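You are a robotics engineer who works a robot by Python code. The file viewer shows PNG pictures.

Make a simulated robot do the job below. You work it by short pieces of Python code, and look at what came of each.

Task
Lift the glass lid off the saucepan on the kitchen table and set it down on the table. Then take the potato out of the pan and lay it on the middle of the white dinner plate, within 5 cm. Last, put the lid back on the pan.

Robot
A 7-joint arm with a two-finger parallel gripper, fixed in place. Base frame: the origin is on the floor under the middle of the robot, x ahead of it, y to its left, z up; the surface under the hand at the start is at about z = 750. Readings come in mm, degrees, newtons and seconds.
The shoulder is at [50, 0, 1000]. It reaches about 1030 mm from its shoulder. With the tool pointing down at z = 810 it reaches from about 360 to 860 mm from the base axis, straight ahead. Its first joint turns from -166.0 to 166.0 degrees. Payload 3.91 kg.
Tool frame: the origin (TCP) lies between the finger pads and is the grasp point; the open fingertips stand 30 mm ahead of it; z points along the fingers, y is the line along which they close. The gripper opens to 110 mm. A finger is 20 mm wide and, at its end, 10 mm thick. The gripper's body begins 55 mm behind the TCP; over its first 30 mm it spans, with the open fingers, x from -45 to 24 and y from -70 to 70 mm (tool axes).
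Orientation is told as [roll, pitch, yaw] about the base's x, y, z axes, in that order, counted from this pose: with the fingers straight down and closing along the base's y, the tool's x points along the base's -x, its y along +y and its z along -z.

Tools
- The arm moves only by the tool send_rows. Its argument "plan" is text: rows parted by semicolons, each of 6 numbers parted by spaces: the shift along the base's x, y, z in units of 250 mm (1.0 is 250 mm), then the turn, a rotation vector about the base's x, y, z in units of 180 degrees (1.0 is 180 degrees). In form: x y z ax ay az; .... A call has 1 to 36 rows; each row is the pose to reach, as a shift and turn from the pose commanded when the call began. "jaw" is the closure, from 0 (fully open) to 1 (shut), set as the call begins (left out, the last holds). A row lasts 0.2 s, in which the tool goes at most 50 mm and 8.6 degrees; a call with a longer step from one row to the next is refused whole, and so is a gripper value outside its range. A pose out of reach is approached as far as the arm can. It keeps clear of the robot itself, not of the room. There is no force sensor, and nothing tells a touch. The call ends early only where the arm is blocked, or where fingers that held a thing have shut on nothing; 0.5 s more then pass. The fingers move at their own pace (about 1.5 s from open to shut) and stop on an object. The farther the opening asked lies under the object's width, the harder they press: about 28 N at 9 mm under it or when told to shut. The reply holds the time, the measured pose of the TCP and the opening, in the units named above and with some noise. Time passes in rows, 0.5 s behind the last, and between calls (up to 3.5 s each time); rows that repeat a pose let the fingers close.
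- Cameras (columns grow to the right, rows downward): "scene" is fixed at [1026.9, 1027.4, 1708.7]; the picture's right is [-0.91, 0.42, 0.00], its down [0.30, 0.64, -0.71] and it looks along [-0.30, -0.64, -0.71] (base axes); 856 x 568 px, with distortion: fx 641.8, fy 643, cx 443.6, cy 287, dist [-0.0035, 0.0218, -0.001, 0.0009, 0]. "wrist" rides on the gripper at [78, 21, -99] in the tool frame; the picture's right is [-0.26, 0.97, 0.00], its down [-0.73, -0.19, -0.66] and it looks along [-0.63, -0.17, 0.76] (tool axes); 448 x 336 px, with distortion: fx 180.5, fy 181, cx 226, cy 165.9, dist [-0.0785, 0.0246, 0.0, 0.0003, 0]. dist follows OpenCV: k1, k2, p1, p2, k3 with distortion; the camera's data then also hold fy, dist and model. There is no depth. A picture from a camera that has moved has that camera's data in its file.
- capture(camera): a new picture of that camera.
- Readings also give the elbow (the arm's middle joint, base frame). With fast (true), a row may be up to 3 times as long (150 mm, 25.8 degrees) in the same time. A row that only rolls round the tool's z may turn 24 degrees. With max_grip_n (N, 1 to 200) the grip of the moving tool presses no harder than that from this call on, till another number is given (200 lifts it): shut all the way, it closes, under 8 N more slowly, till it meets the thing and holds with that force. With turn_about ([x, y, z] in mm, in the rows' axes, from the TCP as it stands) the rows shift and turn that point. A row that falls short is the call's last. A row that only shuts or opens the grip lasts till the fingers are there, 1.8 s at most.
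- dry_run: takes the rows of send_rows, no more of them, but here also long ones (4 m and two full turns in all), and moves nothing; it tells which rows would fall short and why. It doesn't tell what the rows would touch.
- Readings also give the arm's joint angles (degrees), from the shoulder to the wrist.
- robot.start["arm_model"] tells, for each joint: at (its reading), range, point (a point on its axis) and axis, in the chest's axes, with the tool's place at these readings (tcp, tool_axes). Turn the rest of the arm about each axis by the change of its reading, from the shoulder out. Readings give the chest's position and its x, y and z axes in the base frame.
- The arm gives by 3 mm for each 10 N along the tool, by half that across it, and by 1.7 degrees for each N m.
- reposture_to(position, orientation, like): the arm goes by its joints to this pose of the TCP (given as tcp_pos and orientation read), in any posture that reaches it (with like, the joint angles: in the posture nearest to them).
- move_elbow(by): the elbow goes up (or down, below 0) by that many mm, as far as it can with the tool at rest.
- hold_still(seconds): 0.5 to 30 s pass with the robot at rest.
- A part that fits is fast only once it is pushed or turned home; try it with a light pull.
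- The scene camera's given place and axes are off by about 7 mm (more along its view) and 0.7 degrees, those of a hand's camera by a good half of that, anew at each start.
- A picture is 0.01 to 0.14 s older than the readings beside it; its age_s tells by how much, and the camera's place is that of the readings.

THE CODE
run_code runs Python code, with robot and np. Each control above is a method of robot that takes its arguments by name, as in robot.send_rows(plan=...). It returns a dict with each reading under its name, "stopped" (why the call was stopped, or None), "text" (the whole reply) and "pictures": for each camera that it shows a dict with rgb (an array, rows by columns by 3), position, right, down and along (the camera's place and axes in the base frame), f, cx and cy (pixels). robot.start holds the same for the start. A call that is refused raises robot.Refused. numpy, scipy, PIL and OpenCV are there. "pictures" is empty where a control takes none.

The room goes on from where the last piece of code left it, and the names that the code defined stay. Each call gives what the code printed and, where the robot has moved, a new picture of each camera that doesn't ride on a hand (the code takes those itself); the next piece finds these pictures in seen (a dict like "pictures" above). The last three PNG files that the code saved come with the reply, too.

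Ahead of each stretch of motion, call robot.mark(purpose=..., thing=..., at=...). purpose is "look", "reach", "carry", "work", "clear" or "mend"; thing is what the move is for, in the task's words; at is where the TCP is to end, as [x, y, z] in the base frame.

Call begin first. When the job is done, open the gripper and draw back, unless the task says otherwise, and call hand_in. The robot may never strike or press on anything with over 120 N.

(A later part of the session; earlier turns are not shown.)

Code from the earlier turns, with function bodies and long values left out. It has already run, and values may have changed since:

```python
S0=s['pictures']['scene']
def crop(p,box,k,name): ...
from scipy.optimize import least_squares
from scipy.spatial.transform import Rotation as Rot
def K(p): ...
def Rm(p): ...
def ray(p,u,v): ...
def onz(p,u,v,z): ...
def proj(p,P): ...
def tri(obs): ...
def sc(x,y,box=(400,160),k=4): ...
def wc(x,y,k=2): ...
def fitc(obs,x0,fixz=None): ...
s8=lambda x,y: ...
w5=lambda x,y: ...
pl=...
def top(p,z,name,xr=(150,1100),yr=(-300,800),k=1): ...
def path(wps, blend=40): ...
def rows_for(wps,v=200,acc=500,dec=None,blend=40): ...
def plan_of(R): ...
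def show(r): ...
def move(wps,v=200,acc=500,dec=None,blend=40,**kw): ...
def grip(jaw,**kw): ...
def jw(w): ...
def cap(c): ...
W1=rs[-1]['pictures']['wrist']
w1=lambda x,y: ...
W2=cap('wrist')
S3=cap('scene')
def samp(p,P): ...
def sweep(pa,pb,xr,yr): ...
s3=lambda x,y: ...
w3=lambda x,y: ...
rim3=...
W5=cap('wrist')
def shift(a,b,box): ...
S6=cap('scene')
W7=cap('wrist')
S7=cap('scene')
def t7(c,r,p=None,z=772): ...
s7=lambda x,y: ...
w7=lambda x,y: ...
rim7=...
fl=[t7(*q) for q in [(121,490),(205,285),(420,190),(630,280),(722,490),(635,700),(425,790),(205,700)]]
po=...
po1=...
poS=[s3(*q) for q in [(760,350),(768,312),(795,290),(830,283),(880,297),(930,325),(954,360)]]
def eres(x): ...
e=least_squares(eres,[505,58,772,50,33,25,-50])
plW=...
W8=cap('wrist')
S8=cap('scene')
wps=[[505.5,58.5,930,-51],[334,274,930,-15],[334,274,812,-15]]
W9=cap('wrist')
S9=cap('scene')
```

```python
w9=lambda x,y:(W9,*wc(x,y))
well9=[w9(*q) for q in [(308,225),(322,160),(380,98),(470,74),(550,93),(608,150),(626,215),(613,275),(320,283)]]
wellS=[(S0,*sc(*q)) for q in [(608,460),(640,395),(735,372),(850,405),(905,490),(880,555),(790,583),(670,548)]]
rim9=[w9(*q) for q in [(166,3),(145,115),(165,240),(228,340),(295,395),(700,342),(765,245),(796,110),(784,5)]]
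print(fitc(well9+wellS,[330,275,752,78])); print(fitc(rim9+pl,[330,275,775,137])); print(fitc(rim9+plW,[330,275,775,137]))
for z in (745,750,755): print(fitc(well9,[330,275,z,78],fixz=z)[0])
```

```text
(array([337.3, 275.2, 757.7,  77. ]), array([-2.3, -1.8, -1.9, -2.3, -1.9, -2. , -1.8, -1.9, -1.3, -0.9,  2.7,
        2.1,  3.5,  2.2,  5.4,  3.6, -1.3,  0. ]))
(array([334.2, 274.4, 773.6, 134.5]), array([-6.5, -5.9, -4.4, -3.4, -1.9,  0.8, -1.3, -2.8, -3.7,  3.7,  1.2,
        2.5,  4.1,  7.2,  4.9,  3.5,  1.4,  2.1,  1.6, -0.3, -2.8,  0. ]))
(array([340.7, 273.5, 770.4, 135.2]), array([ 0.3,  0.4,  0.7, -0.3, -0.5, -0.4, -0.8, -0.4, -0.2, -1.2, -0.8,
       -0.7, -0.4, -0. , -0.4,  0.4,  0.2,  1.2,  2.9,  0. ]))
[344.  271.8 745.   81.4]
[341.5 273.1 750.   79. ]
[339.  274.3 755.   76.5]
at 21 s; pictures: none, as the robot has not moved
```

```python
robot.mark(purpose='carry',thing='potato',at=[339,274,792])
r=move([[341.5,274.5,790.5,-15]],v=45,acc=250,dec=70)
W10=cap('wrist'); S10=cap('scene'); print(W10['position'])
print('hand',shift(S9,S10,(578,215,625,250)),'expected',proj(S9,[339,274,792+75])-proj(S9,[331.5,273.5,813.5+75]))
print('potato in wrist',shift(W9,W10,(180,80,260,140)),shift(W9,W10,(185,150,270,205)))
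crop(W10,(0,0,448,336),2,'b.png'); crop(S10,(520,200,670,330),7,'a.png')
```

```text
{'stopped': None, 'time': 22.7, 'tcp_pos': [337.7, 274.7, 791.7], 'orientation': [-0.2, 0.3, -14.9], 'width': 65.3, 'joint angles': [-39.3, 26.6, 4.6, 133.2, -5.4, 20.6, 63.6]}
[268.4 315.2 891.1]
hand (-5.75, 9.83, 0.79) expected [[-4.84938231  9.46864883]]
potato in wrist (2.21, -4.58, 0.86) (-0.02, -0.32, 0.9)
at 23 s; pictures: scene, b.png, a.png
```

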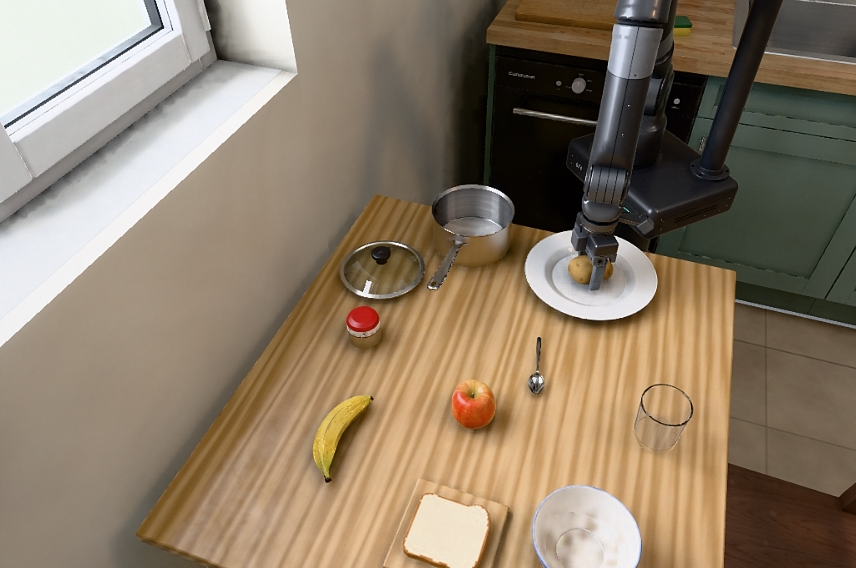

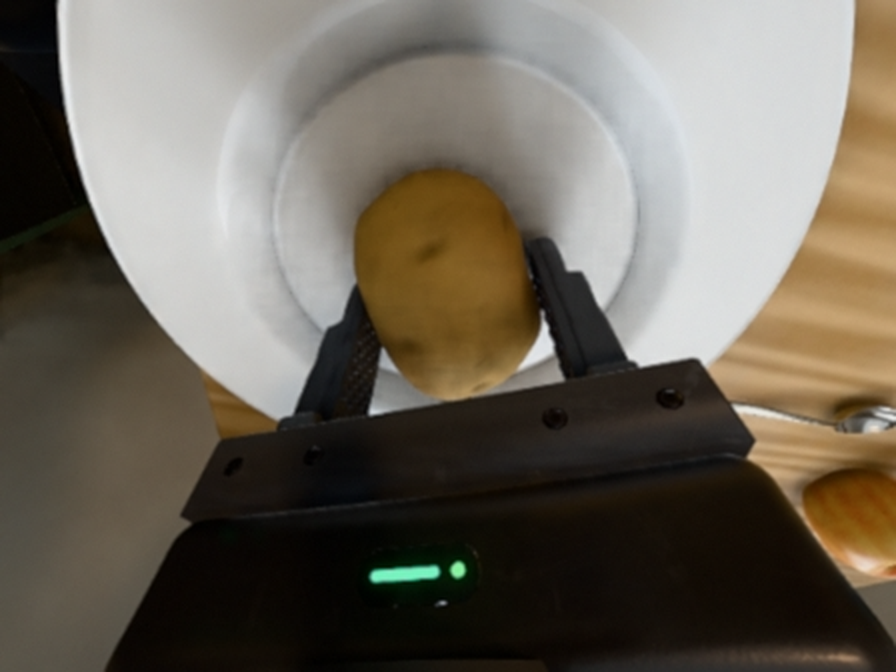

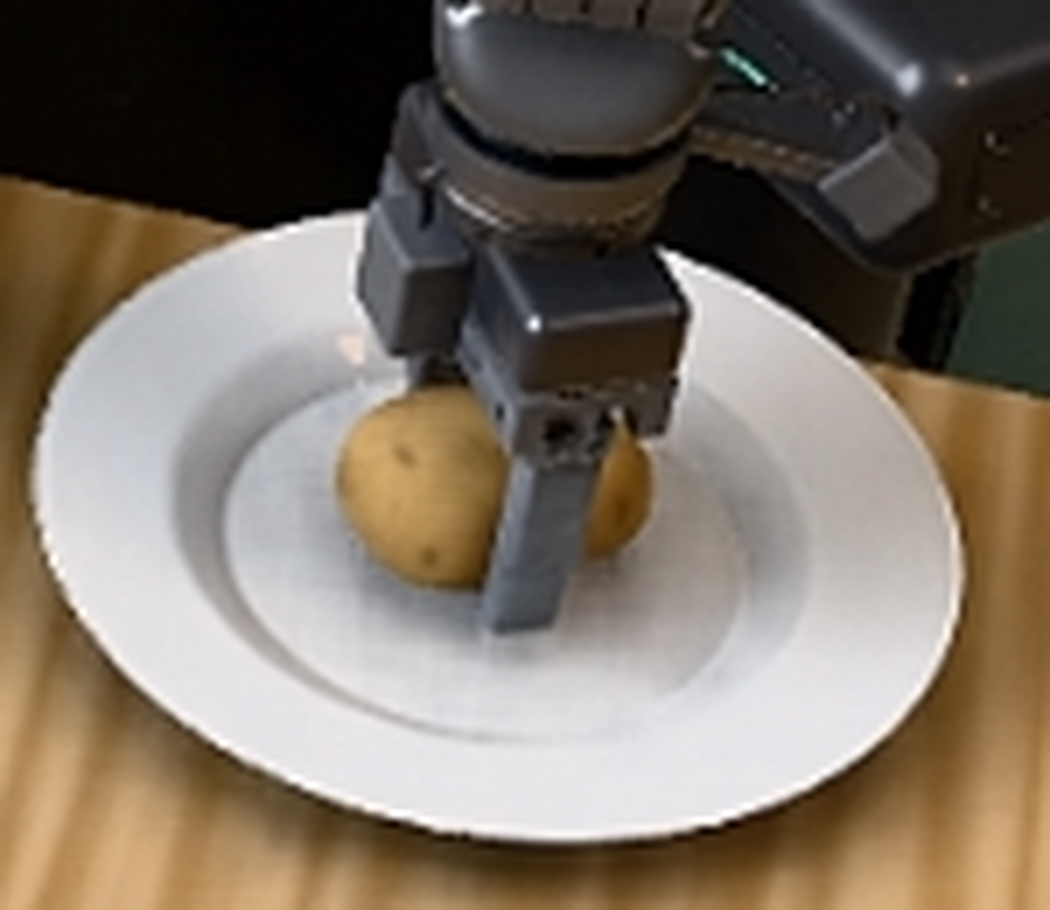

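```python
from scipy.ndimage import map_coordinates
def edge(p,c,ang,r0,r1):
    a=p['rgb'].astype(float); s=(a[...,0]-a[...,2])/(a[...,0]+a[...,2]+5); g=a[...,0]-a[...,2]
    rr=np.arange(r0,r1,.1); out=[]
    for t in np.radians(ang+np.arange(-8,9,2)):
        v=map_coordinates(g,[c[1]+rr*np.sin(t),c[0]+rr*np.cos(t)],order=1); th=(v[:20].mean()+v[-20:].mean())/2; out.append(rr[np.argmax(v<th)])
    return round(np.mean(out),2)
for p in (W8,W9,W10): print([edge(p,(223,142),a,r-6,r+6) for a,r in [(-90,57),(-135,54),(-50,49),(70,53),(115,50)]])
print(shift(W9,W10,(205,115,228,135)),shift(W9,W10,(196,165,214,182)))
w10=lambda x,y:(W10,*wc(x,y))
well10=[w10(*q) for q in [(274,215),(295,138),(360,76),(455,51),(540,70),(610,128),(638,210),(620,287),(300,303)]]
print(fitc(well9+well10,[340,275,750,78]))
w8=lambda x,y:(W8,*wc(x,y))
fl8=[w8(*q) for q in [(253,210),(275,120),(345,45),(450,17),(550,43),(620,110),(648,205),(630,285),(280,300)]]
print(fitc(fl+fl8,[500,58,748,83]))
```

```text
[np.float64(55.06), np.float64(52.39), np.float64(47.88), np.float64(56.52), np.float64(50.24)]
[np.float64(57.5), np.float64(55.09), np.float64(47.7), np.float64(56.29), np.float64(50.57)]
[np.float64(57.47), np.float64(55.17), np.float64(48.08), np.float64(56.41), np.float64(50.52)]
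(0.02, -0.17, 0.99) (0.41, 0.03, 0.99)
(array([338.9, 274.8, 753.7,  76.9]), array([-0.1,  0.1, -0.4, -1. , -0.6, -0.6, -0.3, -0.1,  1.2, -0.2,  0.4,
        0.3,  0.4,  0.5,  0.8,  0.7, -0.2, -1. ,  0. ]))
(array([500.8,  60. , 756.1,  80.3]), array([-0. , -1.2, -0.6, -1.2,  0.8,  1. ,  1.1,  1. , -1.3, -1.2, -0.3,
        0. ,  0.2,  0.2,  0.5,  1.5, -0.3,  0. ]))
at 23 s; pictures: none, as the robot has not moved
```

```python
robot.mark(purpose='carry',thing='potato',at=[339,274,789])
r=move([[341.5,274.5,787.5,-15]],v=20,acc=100)
W11=cap('wrist'); S11=cap('scene'); print(W11['position'])
h=shift(S10,S11,(573,225,620,260)); ex=(proj(S9,[339,274,789+75])-proj(S9,[339,274,792+75]))[0]
print('hand',h,'expected',ex,'potato',shift(S10,S11,(566,254,590,287)))
robot.mark(purpose='clear',thing='potato',at=[339,274,789])
r=grip(jw(88),max_grip_n=200)
W12=cap('wrist'); S12=cap('scene'); print('potato',shift(S11,S12,(566,254,588,287)))
crop(W12,(0,0,448,336),2,'b.png'); crop(S12,(520,200,670,330),7,'a.png')
```

```text
{'stopped': None, 'time': 23.2, 'tcp_pos': [337.7, 274.7, 791.6], 'orientation': [-0.1, 0.3, -14.9], 'width': 65.3, 'joint angles': [-39.4, 26.6, 4.6, 133.2, -5.5, 20.5, 63.6]}
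[268.3 315.2 890.9]
hand (0.05, 0.02, 1.0) expected [-0.25205764  1.13932381] potato (-0.02, 0.08, 1.0)
{'stopped': None, 'time': 24.0, 'tcp_pos': [338.6, 274.1, 789.4], 'orientation': [-0.2, 0.3, -14.9], 'width': 88.3, 'joint angles': [-39.5, 26.9, 4.5, 133.2, -5.5, 20.2, 63.6]}
potato (-0.8, 0.33, 0.92)
at 24 s; pictures: scene, b.png, a.png
```

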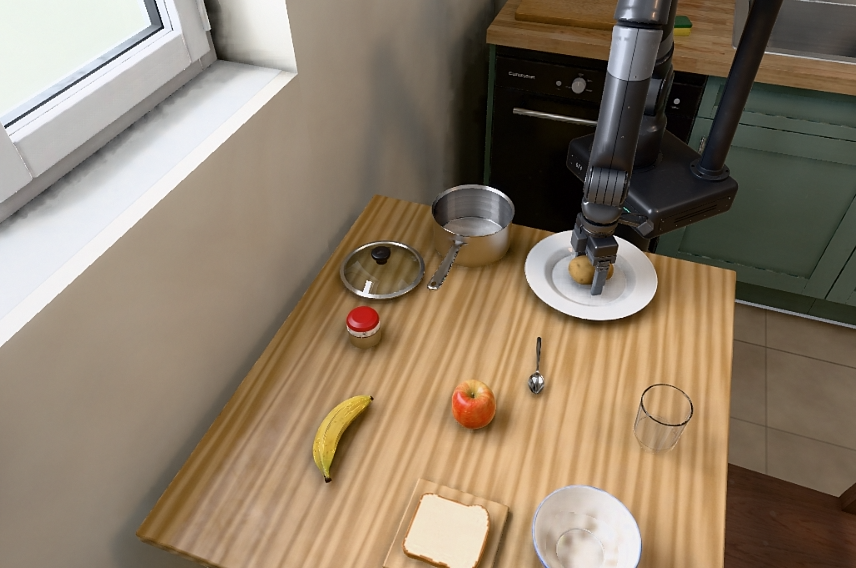

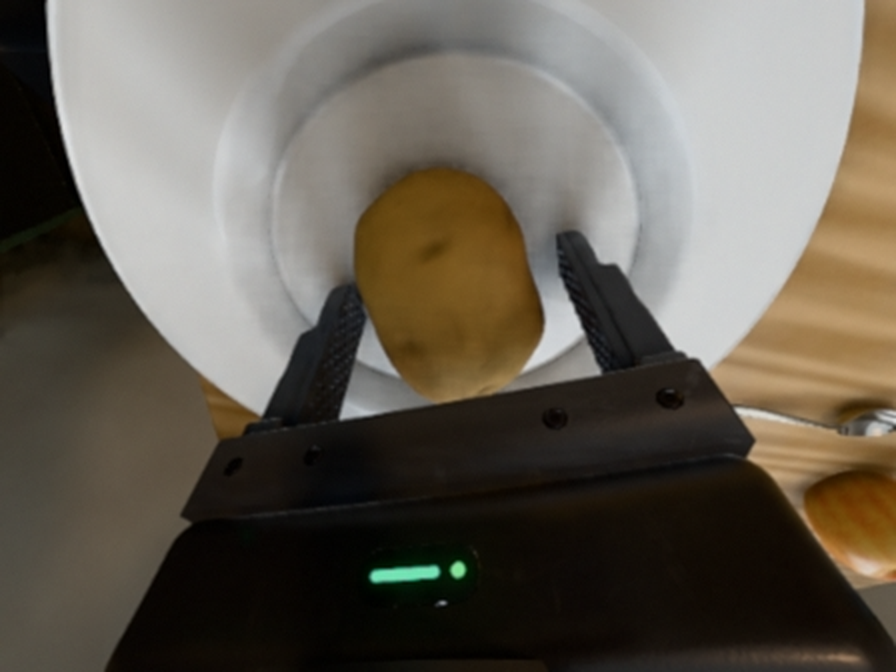

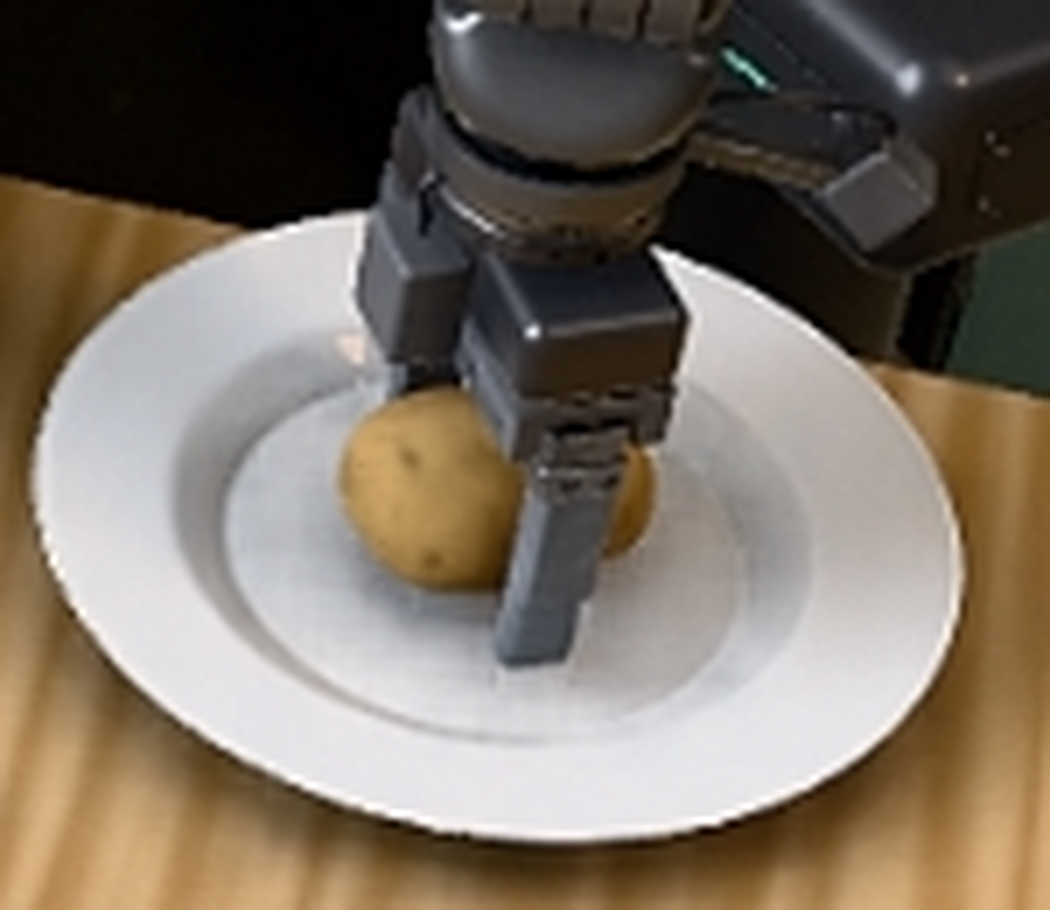

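```python
robot.mark(purpose='reach',thing='glass lid',at=[718,63,814])
r=move([[341.5,274.5,915,-15],[720,63,915,0],[720,63,813,0]],v=220,acc=450,dec=300,blend=[50,50])
W13=cap('wrist'); S13=cap('scene'); print(W13['position'])
print('knob vs held',shift(W5,W13,(205,117,245,160)),'lid',shift(S6,S13,(345,281,420,303)))
crop(W13,(0,0,448,336),2,'b.png'); crop(S13,(320,160,680,330),3,'a.png')
```

```text
{'stopped': None, 'time': 28.0, 'tcp_pos': [718.1, 65.6, 815.9], 'orientation': [0.2, 0.0, -0.1], 'width': 89.4, 'joint angles': [-4.4, 48.5, 1.7, 81.8, -1.4, 49.7, 6.5]}
[640.2  85.4 914.8]
knob vs held (-16.9, -4.12, 0.35) lid (7.6, 6.66, 0.89)
at 28 s; pictures: scene, b.png, a.png
```

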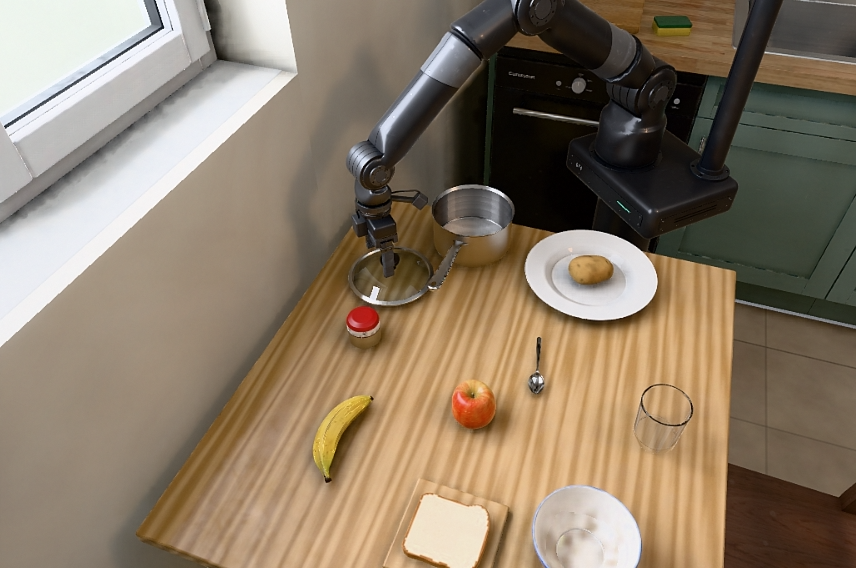

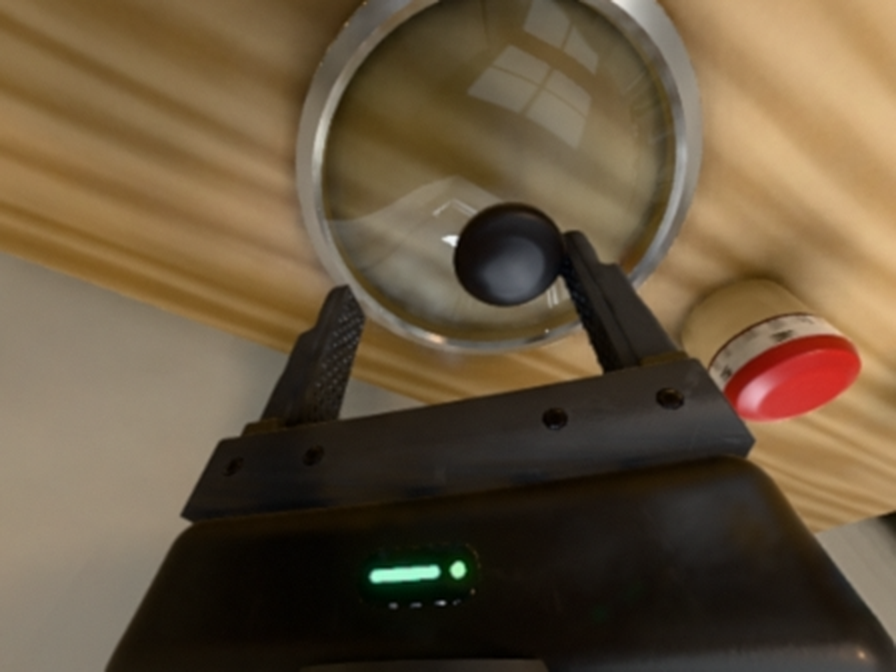

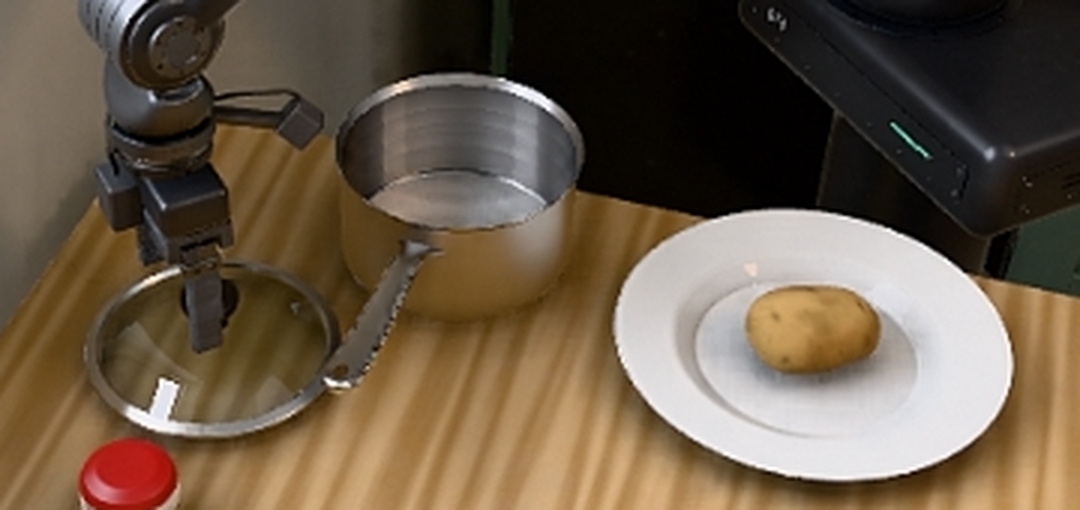

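```python
W13=cap('wrist'); S13=cap('scene')
for n,b in dict(pan=(432,225,515,268),panrim=(430,182,518,212),jar=(345,308,385,350),apple=(448,375,500,432),spoon=(524,334,550,398),banana=(310,390,378,485),glass=(630,380,696,455),plate=(525,285,660,325)).items(): print(n,shift(S7 if n!='panrim' else S12,S13,b))
crop(W13,(140,0,360,200),5,'b.png'); crop(W5,(140,0,360,200),5,'c.png'); crop(S13,(330,190,470,320),7,'a.png')
```

```text
pan (0.39, -0.14, 0.8)
panrim (0.01, 0.0, 0.97)
jar (0.01, 0.02, 0.97)
apple (0.0, -0.0, 1.0)
spoon (-0.03, 0.0, 0.98)
banana (0.0, 0.02, 1.0)
glass (-0.0, -0.0, 1.0)
plate (0.03, 0.21, 0.96)
at 28 s; pictures: b.png, c.png, a.png
```

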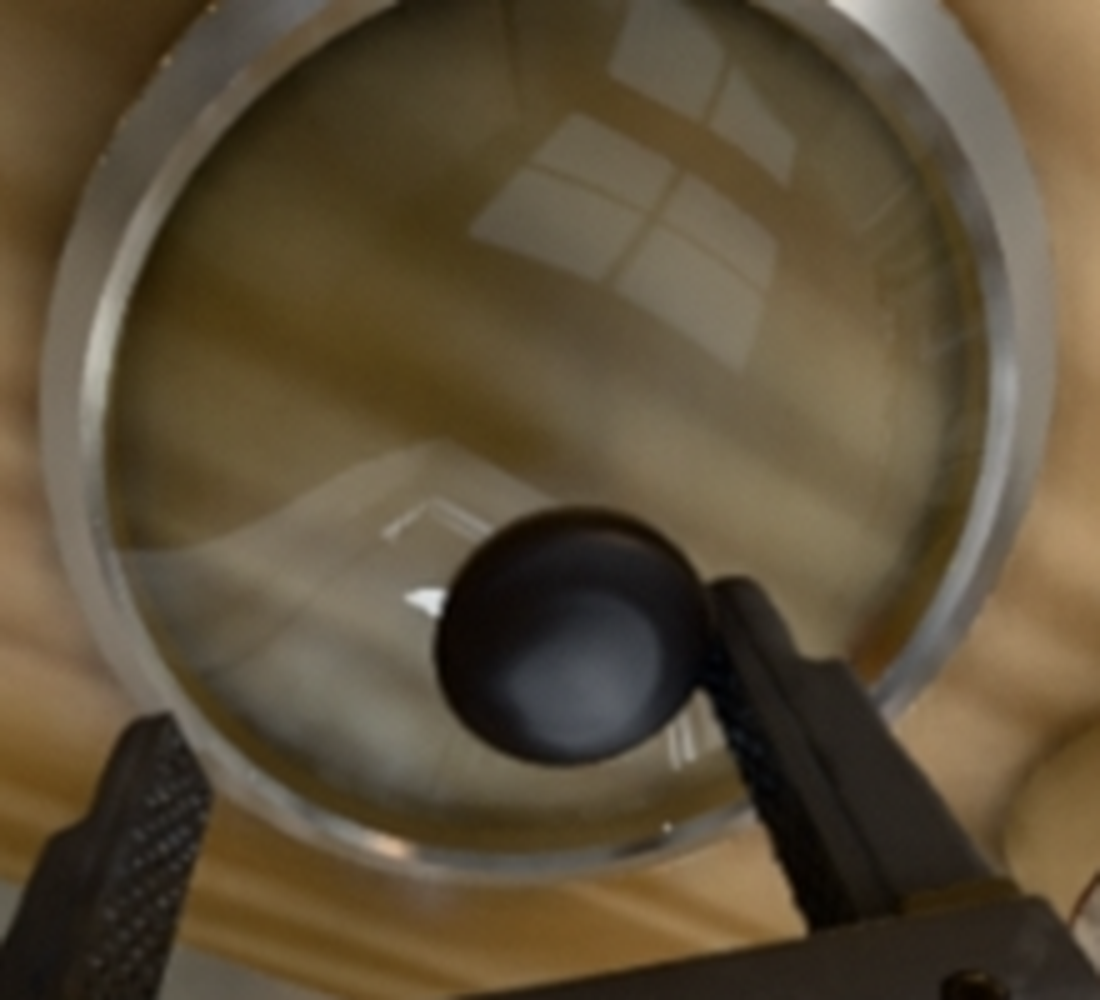

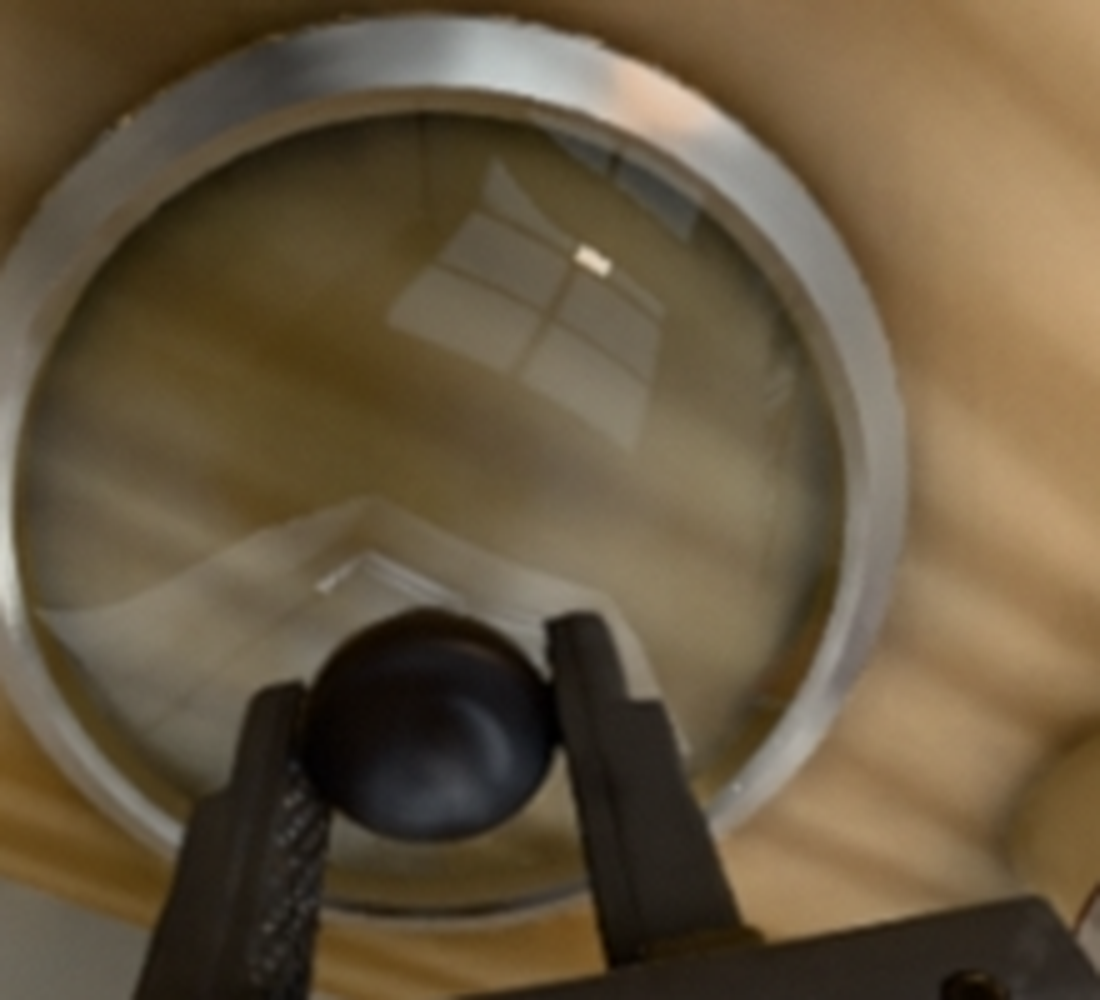

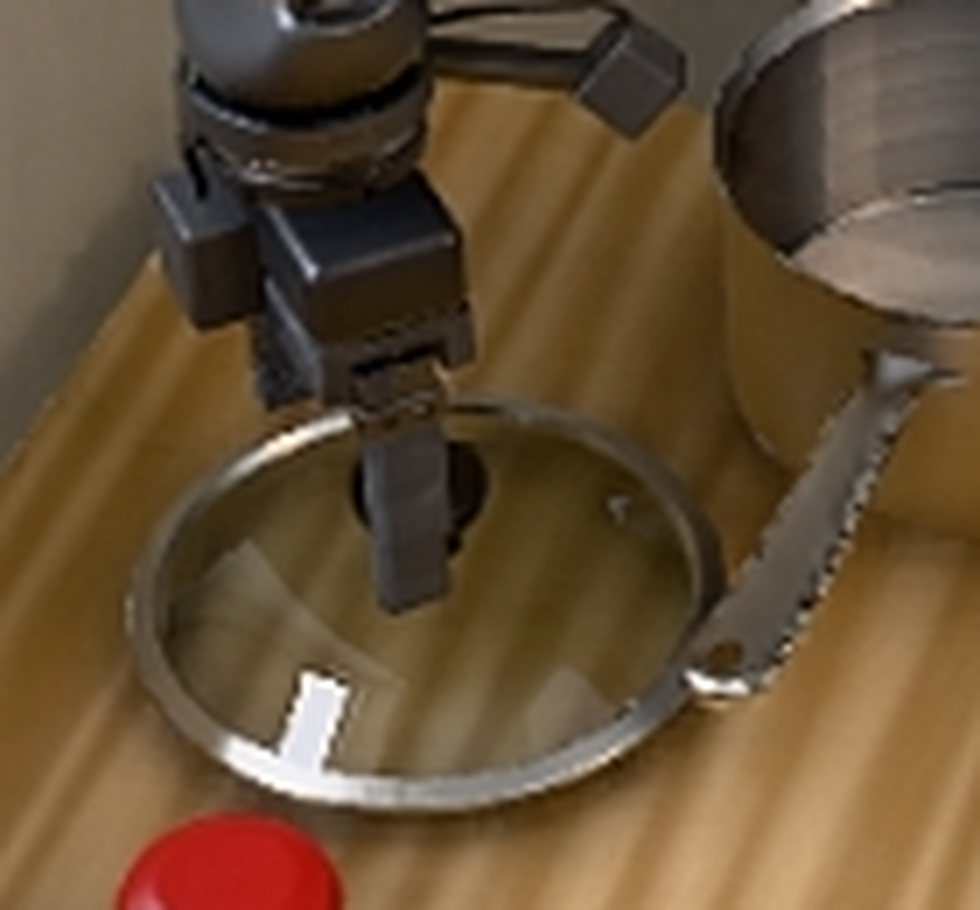

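```python
W13r=dict(W5); W13r['rgb']=W13['rgb']   # same camera data: offsets come out in the hand's frame
a=lambda x,y:(W5,*sc(x,y,(140,0),5)); b=lambda x,y:(W13r,*sc(x,y,(140,0),5))
k5=[a(*q) for q in [(303,735),(335,650),(425,607),(515,640),(556,725),(520,808),(432,842),(340,812)]]
k13=[b(*q) for q in [(432,650),(470,552),(580,505),(670,540),(710,630),(670,725),(565,767),(470,735)]]
r13=[b(*q) for q in [(40,420),(75,210),(200,20),(950,10),(1025,160),(1056,350),(1020,540),(920,700),(720,835),(520,886),(320,850),(90,640)]]
r5=[(W5,u,v) for _,u,v in rim3]
print(fitc(k5,[720,63,797,20],fixz=797)[0],fitc(k13,[720,63,797,20],fixz=797)[0])
print(fitc(r5,[720,63,753,90],fixz=753)[0],fitc(r13,[720,63,753,90],fixz=753))
s13=lambda x,y:(S13,*sc(x,y,(330,190),7))
l13=[s13(*q) for q in [(127,610),(170,500),(280,425),(490,397),(620,435),(705,520),(620,745),(500,800),(400,812),(270,785),(160,700)]]
l7=[s7(*q) for q in [(49,855),(80,775),(170,717),(270,701),(370,722),(450,780),(477,850),(445,930),(360,982),(250,996),(140,970),(72,915)]]
print(fitc(l7,[720,63,757,90],fixz=757)[0],fitc(l13,[720,63,757,90],fixz=757)[0])
```

```text
[719.7  63.7 797.   21.2] [709.9  87.9 797.   21.1]
[720.2  63.8 753.   90.7] (array([710.1,  87.4, 753. ,  91.1]), array([-0.5, -0.1, -0.5,  0.3, -0.5, -0. ,  1. ,  1. , -2.3, -0.1,  0.8,
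        0.9,  0. ]))
[720.8  62.4 757.   92. ] [712.1  86.6 757.   90.7]
at 28 s; pictures: none, as the robot has not moved
```

```python
robot.mark(purpose='mend',thing='glass lid',at=[708.5,88,814.5])
r=move([[710.5,87.8,813,0]],v=90,acc=400)
W14=cap('wrist'); S14=cap('scene'); print(W14['position'])
print('lid',shift(S13,S14,(352,288,420,308)))
crop(W14,(140,0,360,200),5,'b.png')
```

```text
{'stopped': None, 'time': 28.9, 'tcp_pos': [706.7, 87.1, 813.2], 'orientation': [-0.1, -0.1, -0.1], 'width': 88.5, 'joint angles': [-6.6, 47.7, 1.4, 83.6, -1.6, 48.6, 8.8]}
[630.4 108.4 912.7]
lid (5.37, 2.56, 0.93)
at 29 s; pictures: scene, b.png
```

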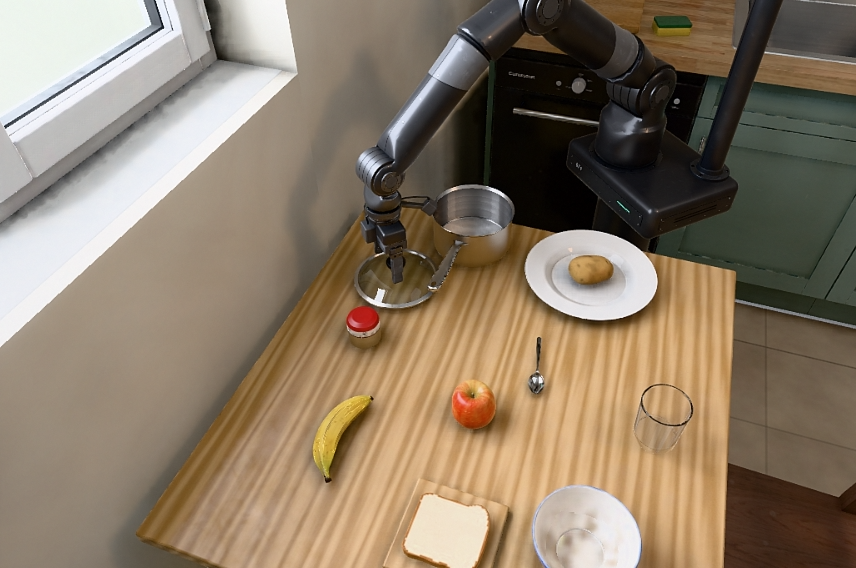

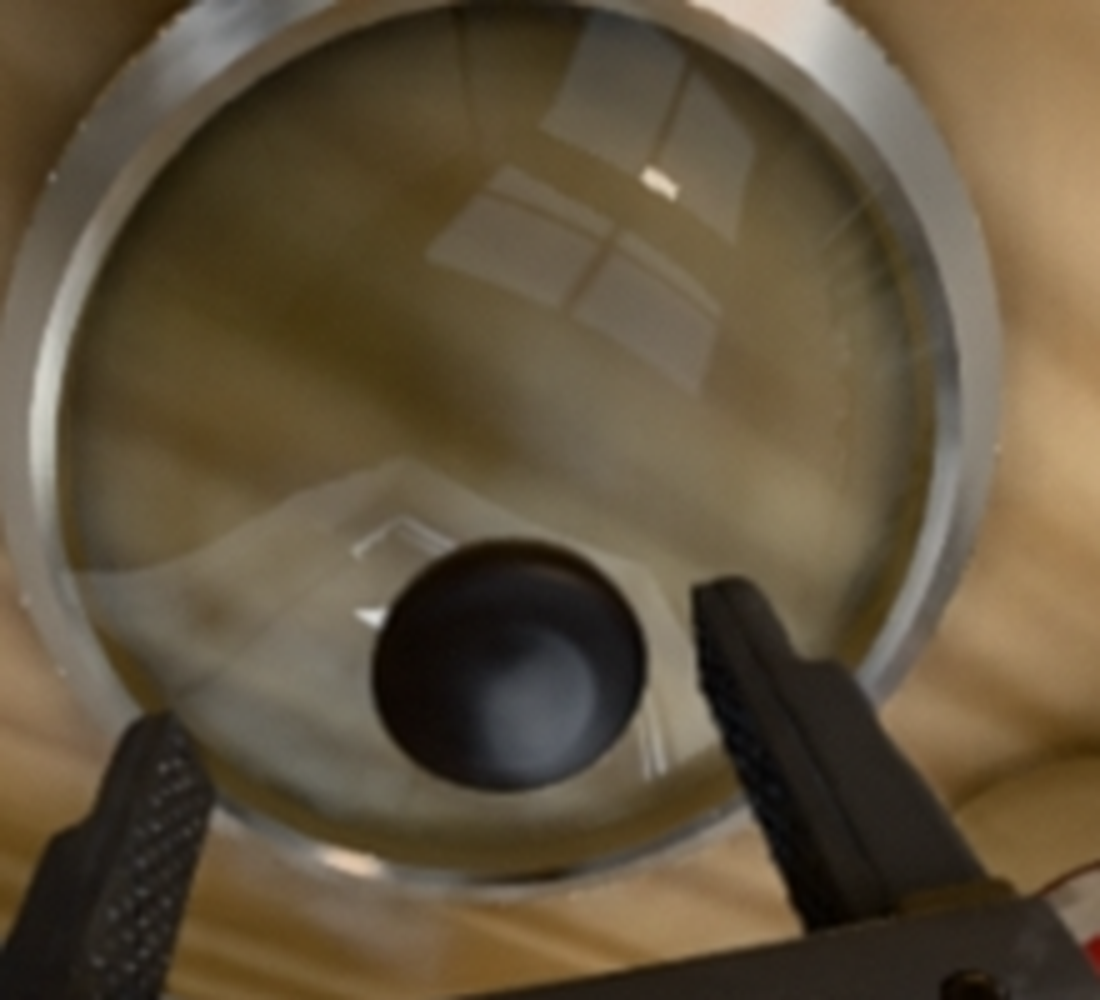

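```python
W15=cap('wrist'); S15=cap('scene')
print('lid since',shift(S14,S15,(357,290,425,310)),shift(W14,W15,(210,104,274,162)))
W15r=dict(W5); W15r['rgb']=W15['rgb']; b=lambda x,y:(W15r,*sc(x,y,(140,0),5))
k15=[b(*q) for q in [(371,675),(405,588),(510,538),(605,572),(648,660),(612,750),(508,792),(410,760)]]
print(fitc(k15,[720,63,798,20],fixz=798)[0]-fitc(k5,[720,63,797,20],fixz=797)[0])
r15=[b(*q) for q in [(5,330),(50,175),(170,22),(850,20),(960,170),(1002,380),(965,570),(885,700),(690,855),(490,898),(290,862),(60,675)]]
print(fitc(r15,[720,63,754,90],fixz=754))
crop(W15,(0,0,448,336),2,'b.png'); crop(S15,(330,190,470,320),7,'a.png'); top(S15,757,'c.png',(560,900),(-50,300),3)
```

```text
lid since (0.0, 0.01, 1.0) (-0.0, -0.01, 1.0)
[-7.8 14.5  1.   0. ]
(array([711.5,  78.1, 754. ,  91.1]), array([-0.8,  0.2, -0.1, -0.4,  0.2,  0.2,  0.5, -0.4,  0.4, -0.6, -0.4,
        1.2,  0. ]))
at 29 s; pictures: b.png, a.png, c.png
```

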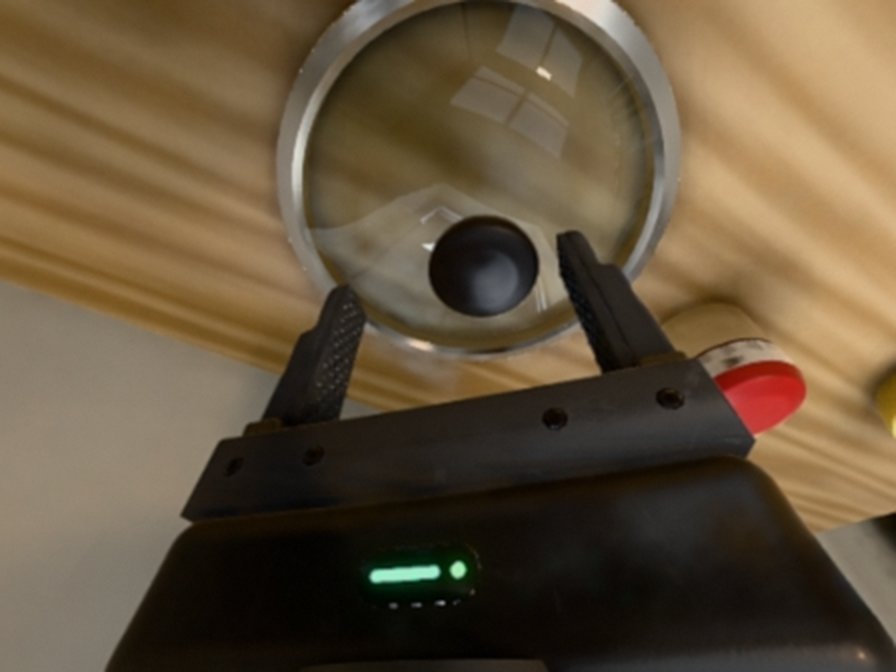

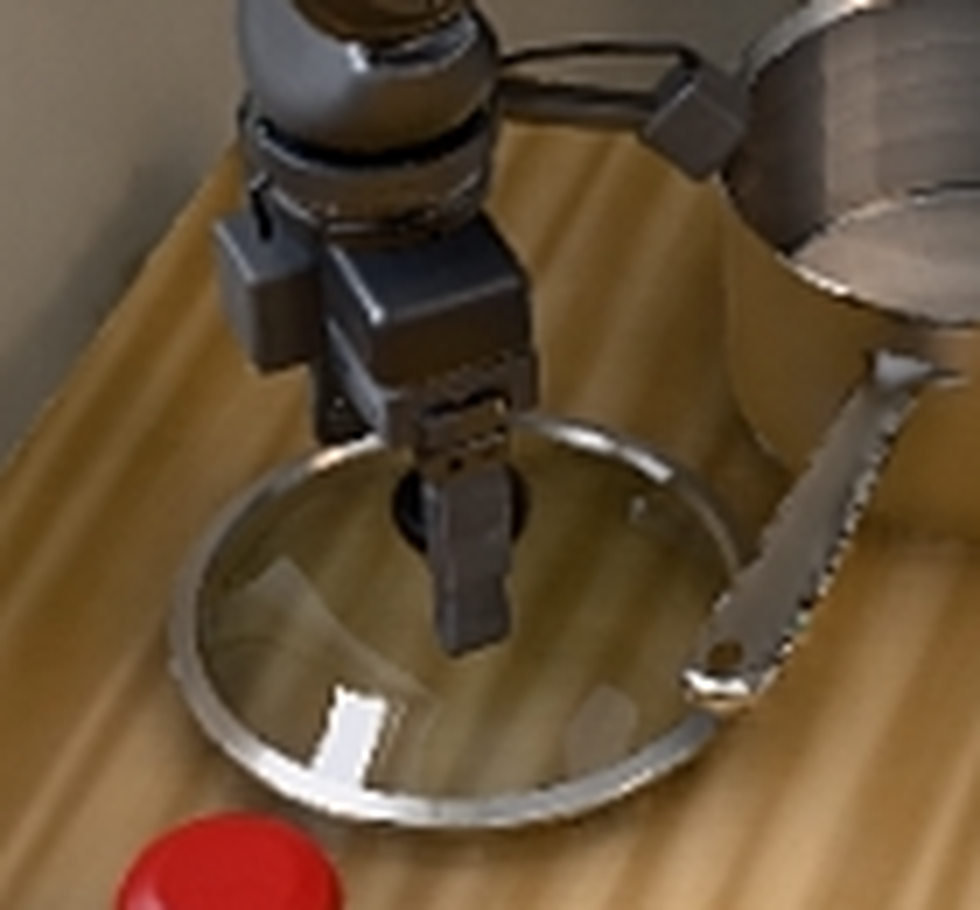

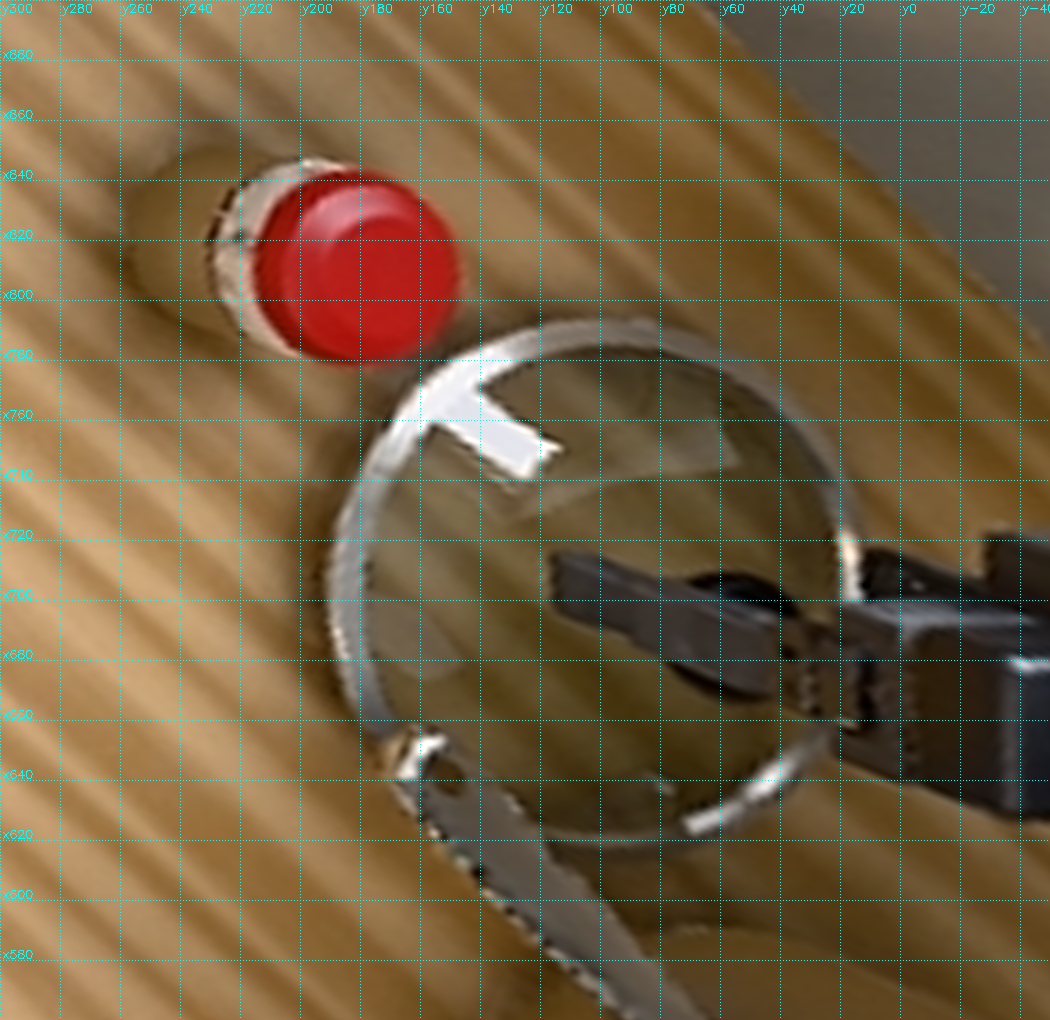

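```python
robot.mark(purpose='mend',thing='glass lid',at=[700.5,101.5,814])
r=move([[703,102.2,813.3,0]],v=90,acc=450,jaw=jw(66))
W16=cap('wrist'); S16=cap('scene'); print(W16['position'])
print('lid',shift(S15,S16,(357,290,425,310)))
crop(W16,(140,0,360,200),5,'b.png')
```

```text
{'stopped': None, 'time': 29.8, 'tcp_pos': [700.3, 102.9, 812.9], 'orientation': [-0.1, -0.1, -0.1], 'width': 66.5, 'joint angles': [-8.1, 47.2, 1.4, 84.8, -1.5, 48.0, 10.3]}
[622.9 125.3 911.8]
lid (-0.0, -0.01, 1.0)
at 30 s; pictures: scene, b.png
```

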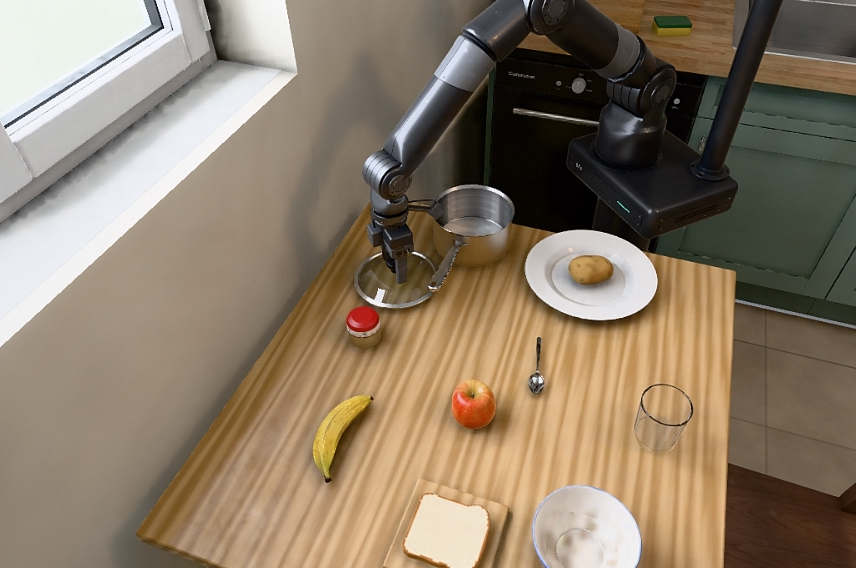

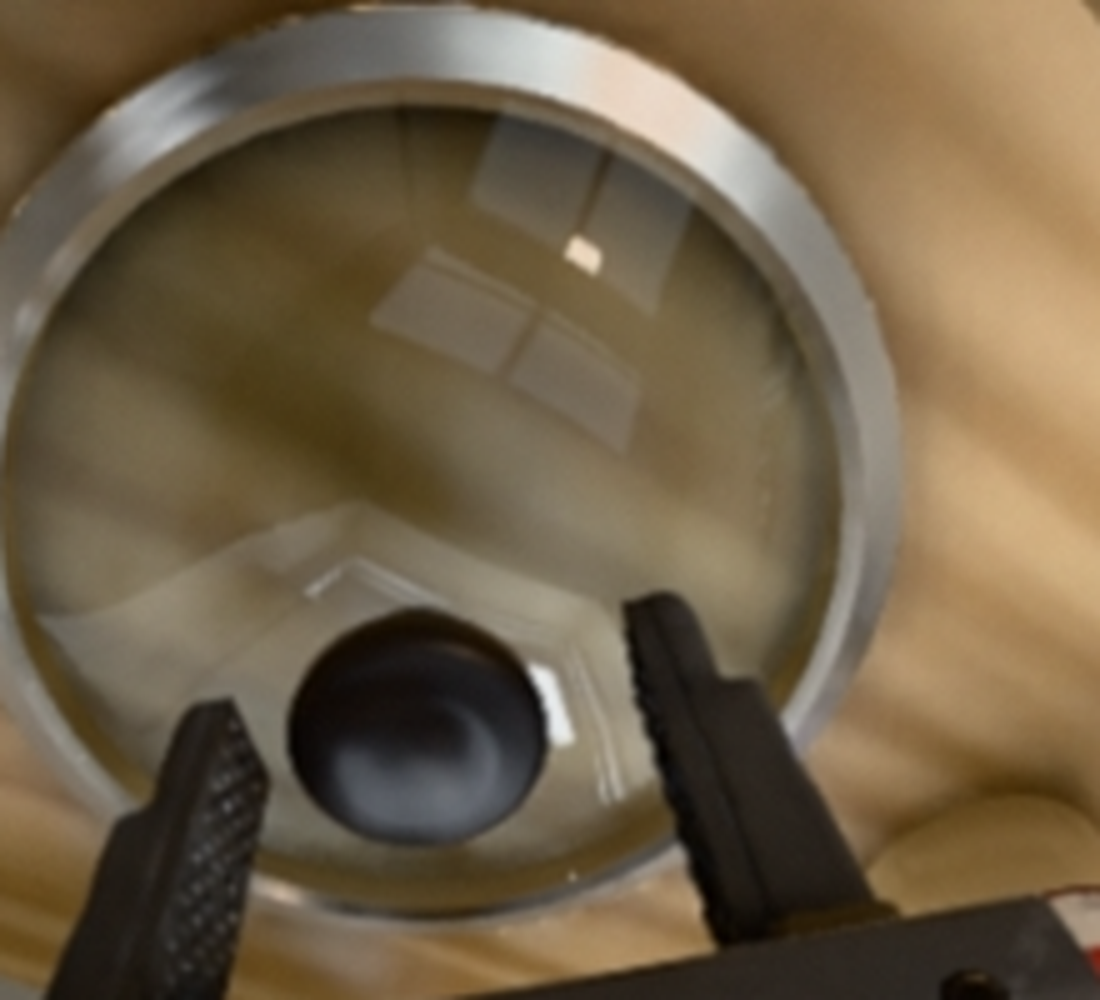

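```python
robot.mark(purpose='reach',thing='glass lid',at=[700.5,102,813])
r=grip(1.0)
assert 37<r['width']<43
W17=cap('wrist'); S17=cap('scene')
print('pan',shift(S13,S17,(470,182,518,268)))
robot.mark(purpose='carry',thing='glass lid',at=[503.5,61,900])
r=move([[703,102.2,828,0],[716,83,875,0],[716,80,955,0],[505,61.3,955,0],[505,61.3,925,0]],v=180,acc=300,dec=300,blend=[12,25,35,28])
W18=cap('wrist'); S18=cap('scene'); print(W18['position'])
print('pan',shift(S0,S18,(426,240,512,294)))
crop(W18,(120,0,330,200),5,'b.png'); crop(S18,(410,100,550,300),5,'a.png')
```

```text
{'stopped': None, 'time': 31.1, 'tcp_pos': [700.3, 102.7, 813.4], 'orientation': [-0.1, -0.1, -0.1], 'width': 40.0, 'joint angles': [-8.1, 47.1, 1.4, 84.7, -1.5, 48.1, 10.2]}
pan (0.08, 0.03, 0.99)
{'stopped': None, 'time': 34.3, 'tcp_pos': [501.8, 62.6, 925.4], 'orientation': [-0.1, -0.1, -0.1], 'width': 40.0, 'joint angles': [-6.4, 15.7, 1.8, 120.7, -0.9, 43.5, 9.0]}
[ 423.4   85.  1023.4]
pan (0.0, 0.0, 0.98)
at 34 s; pictures: scene, b.png, a.png
```

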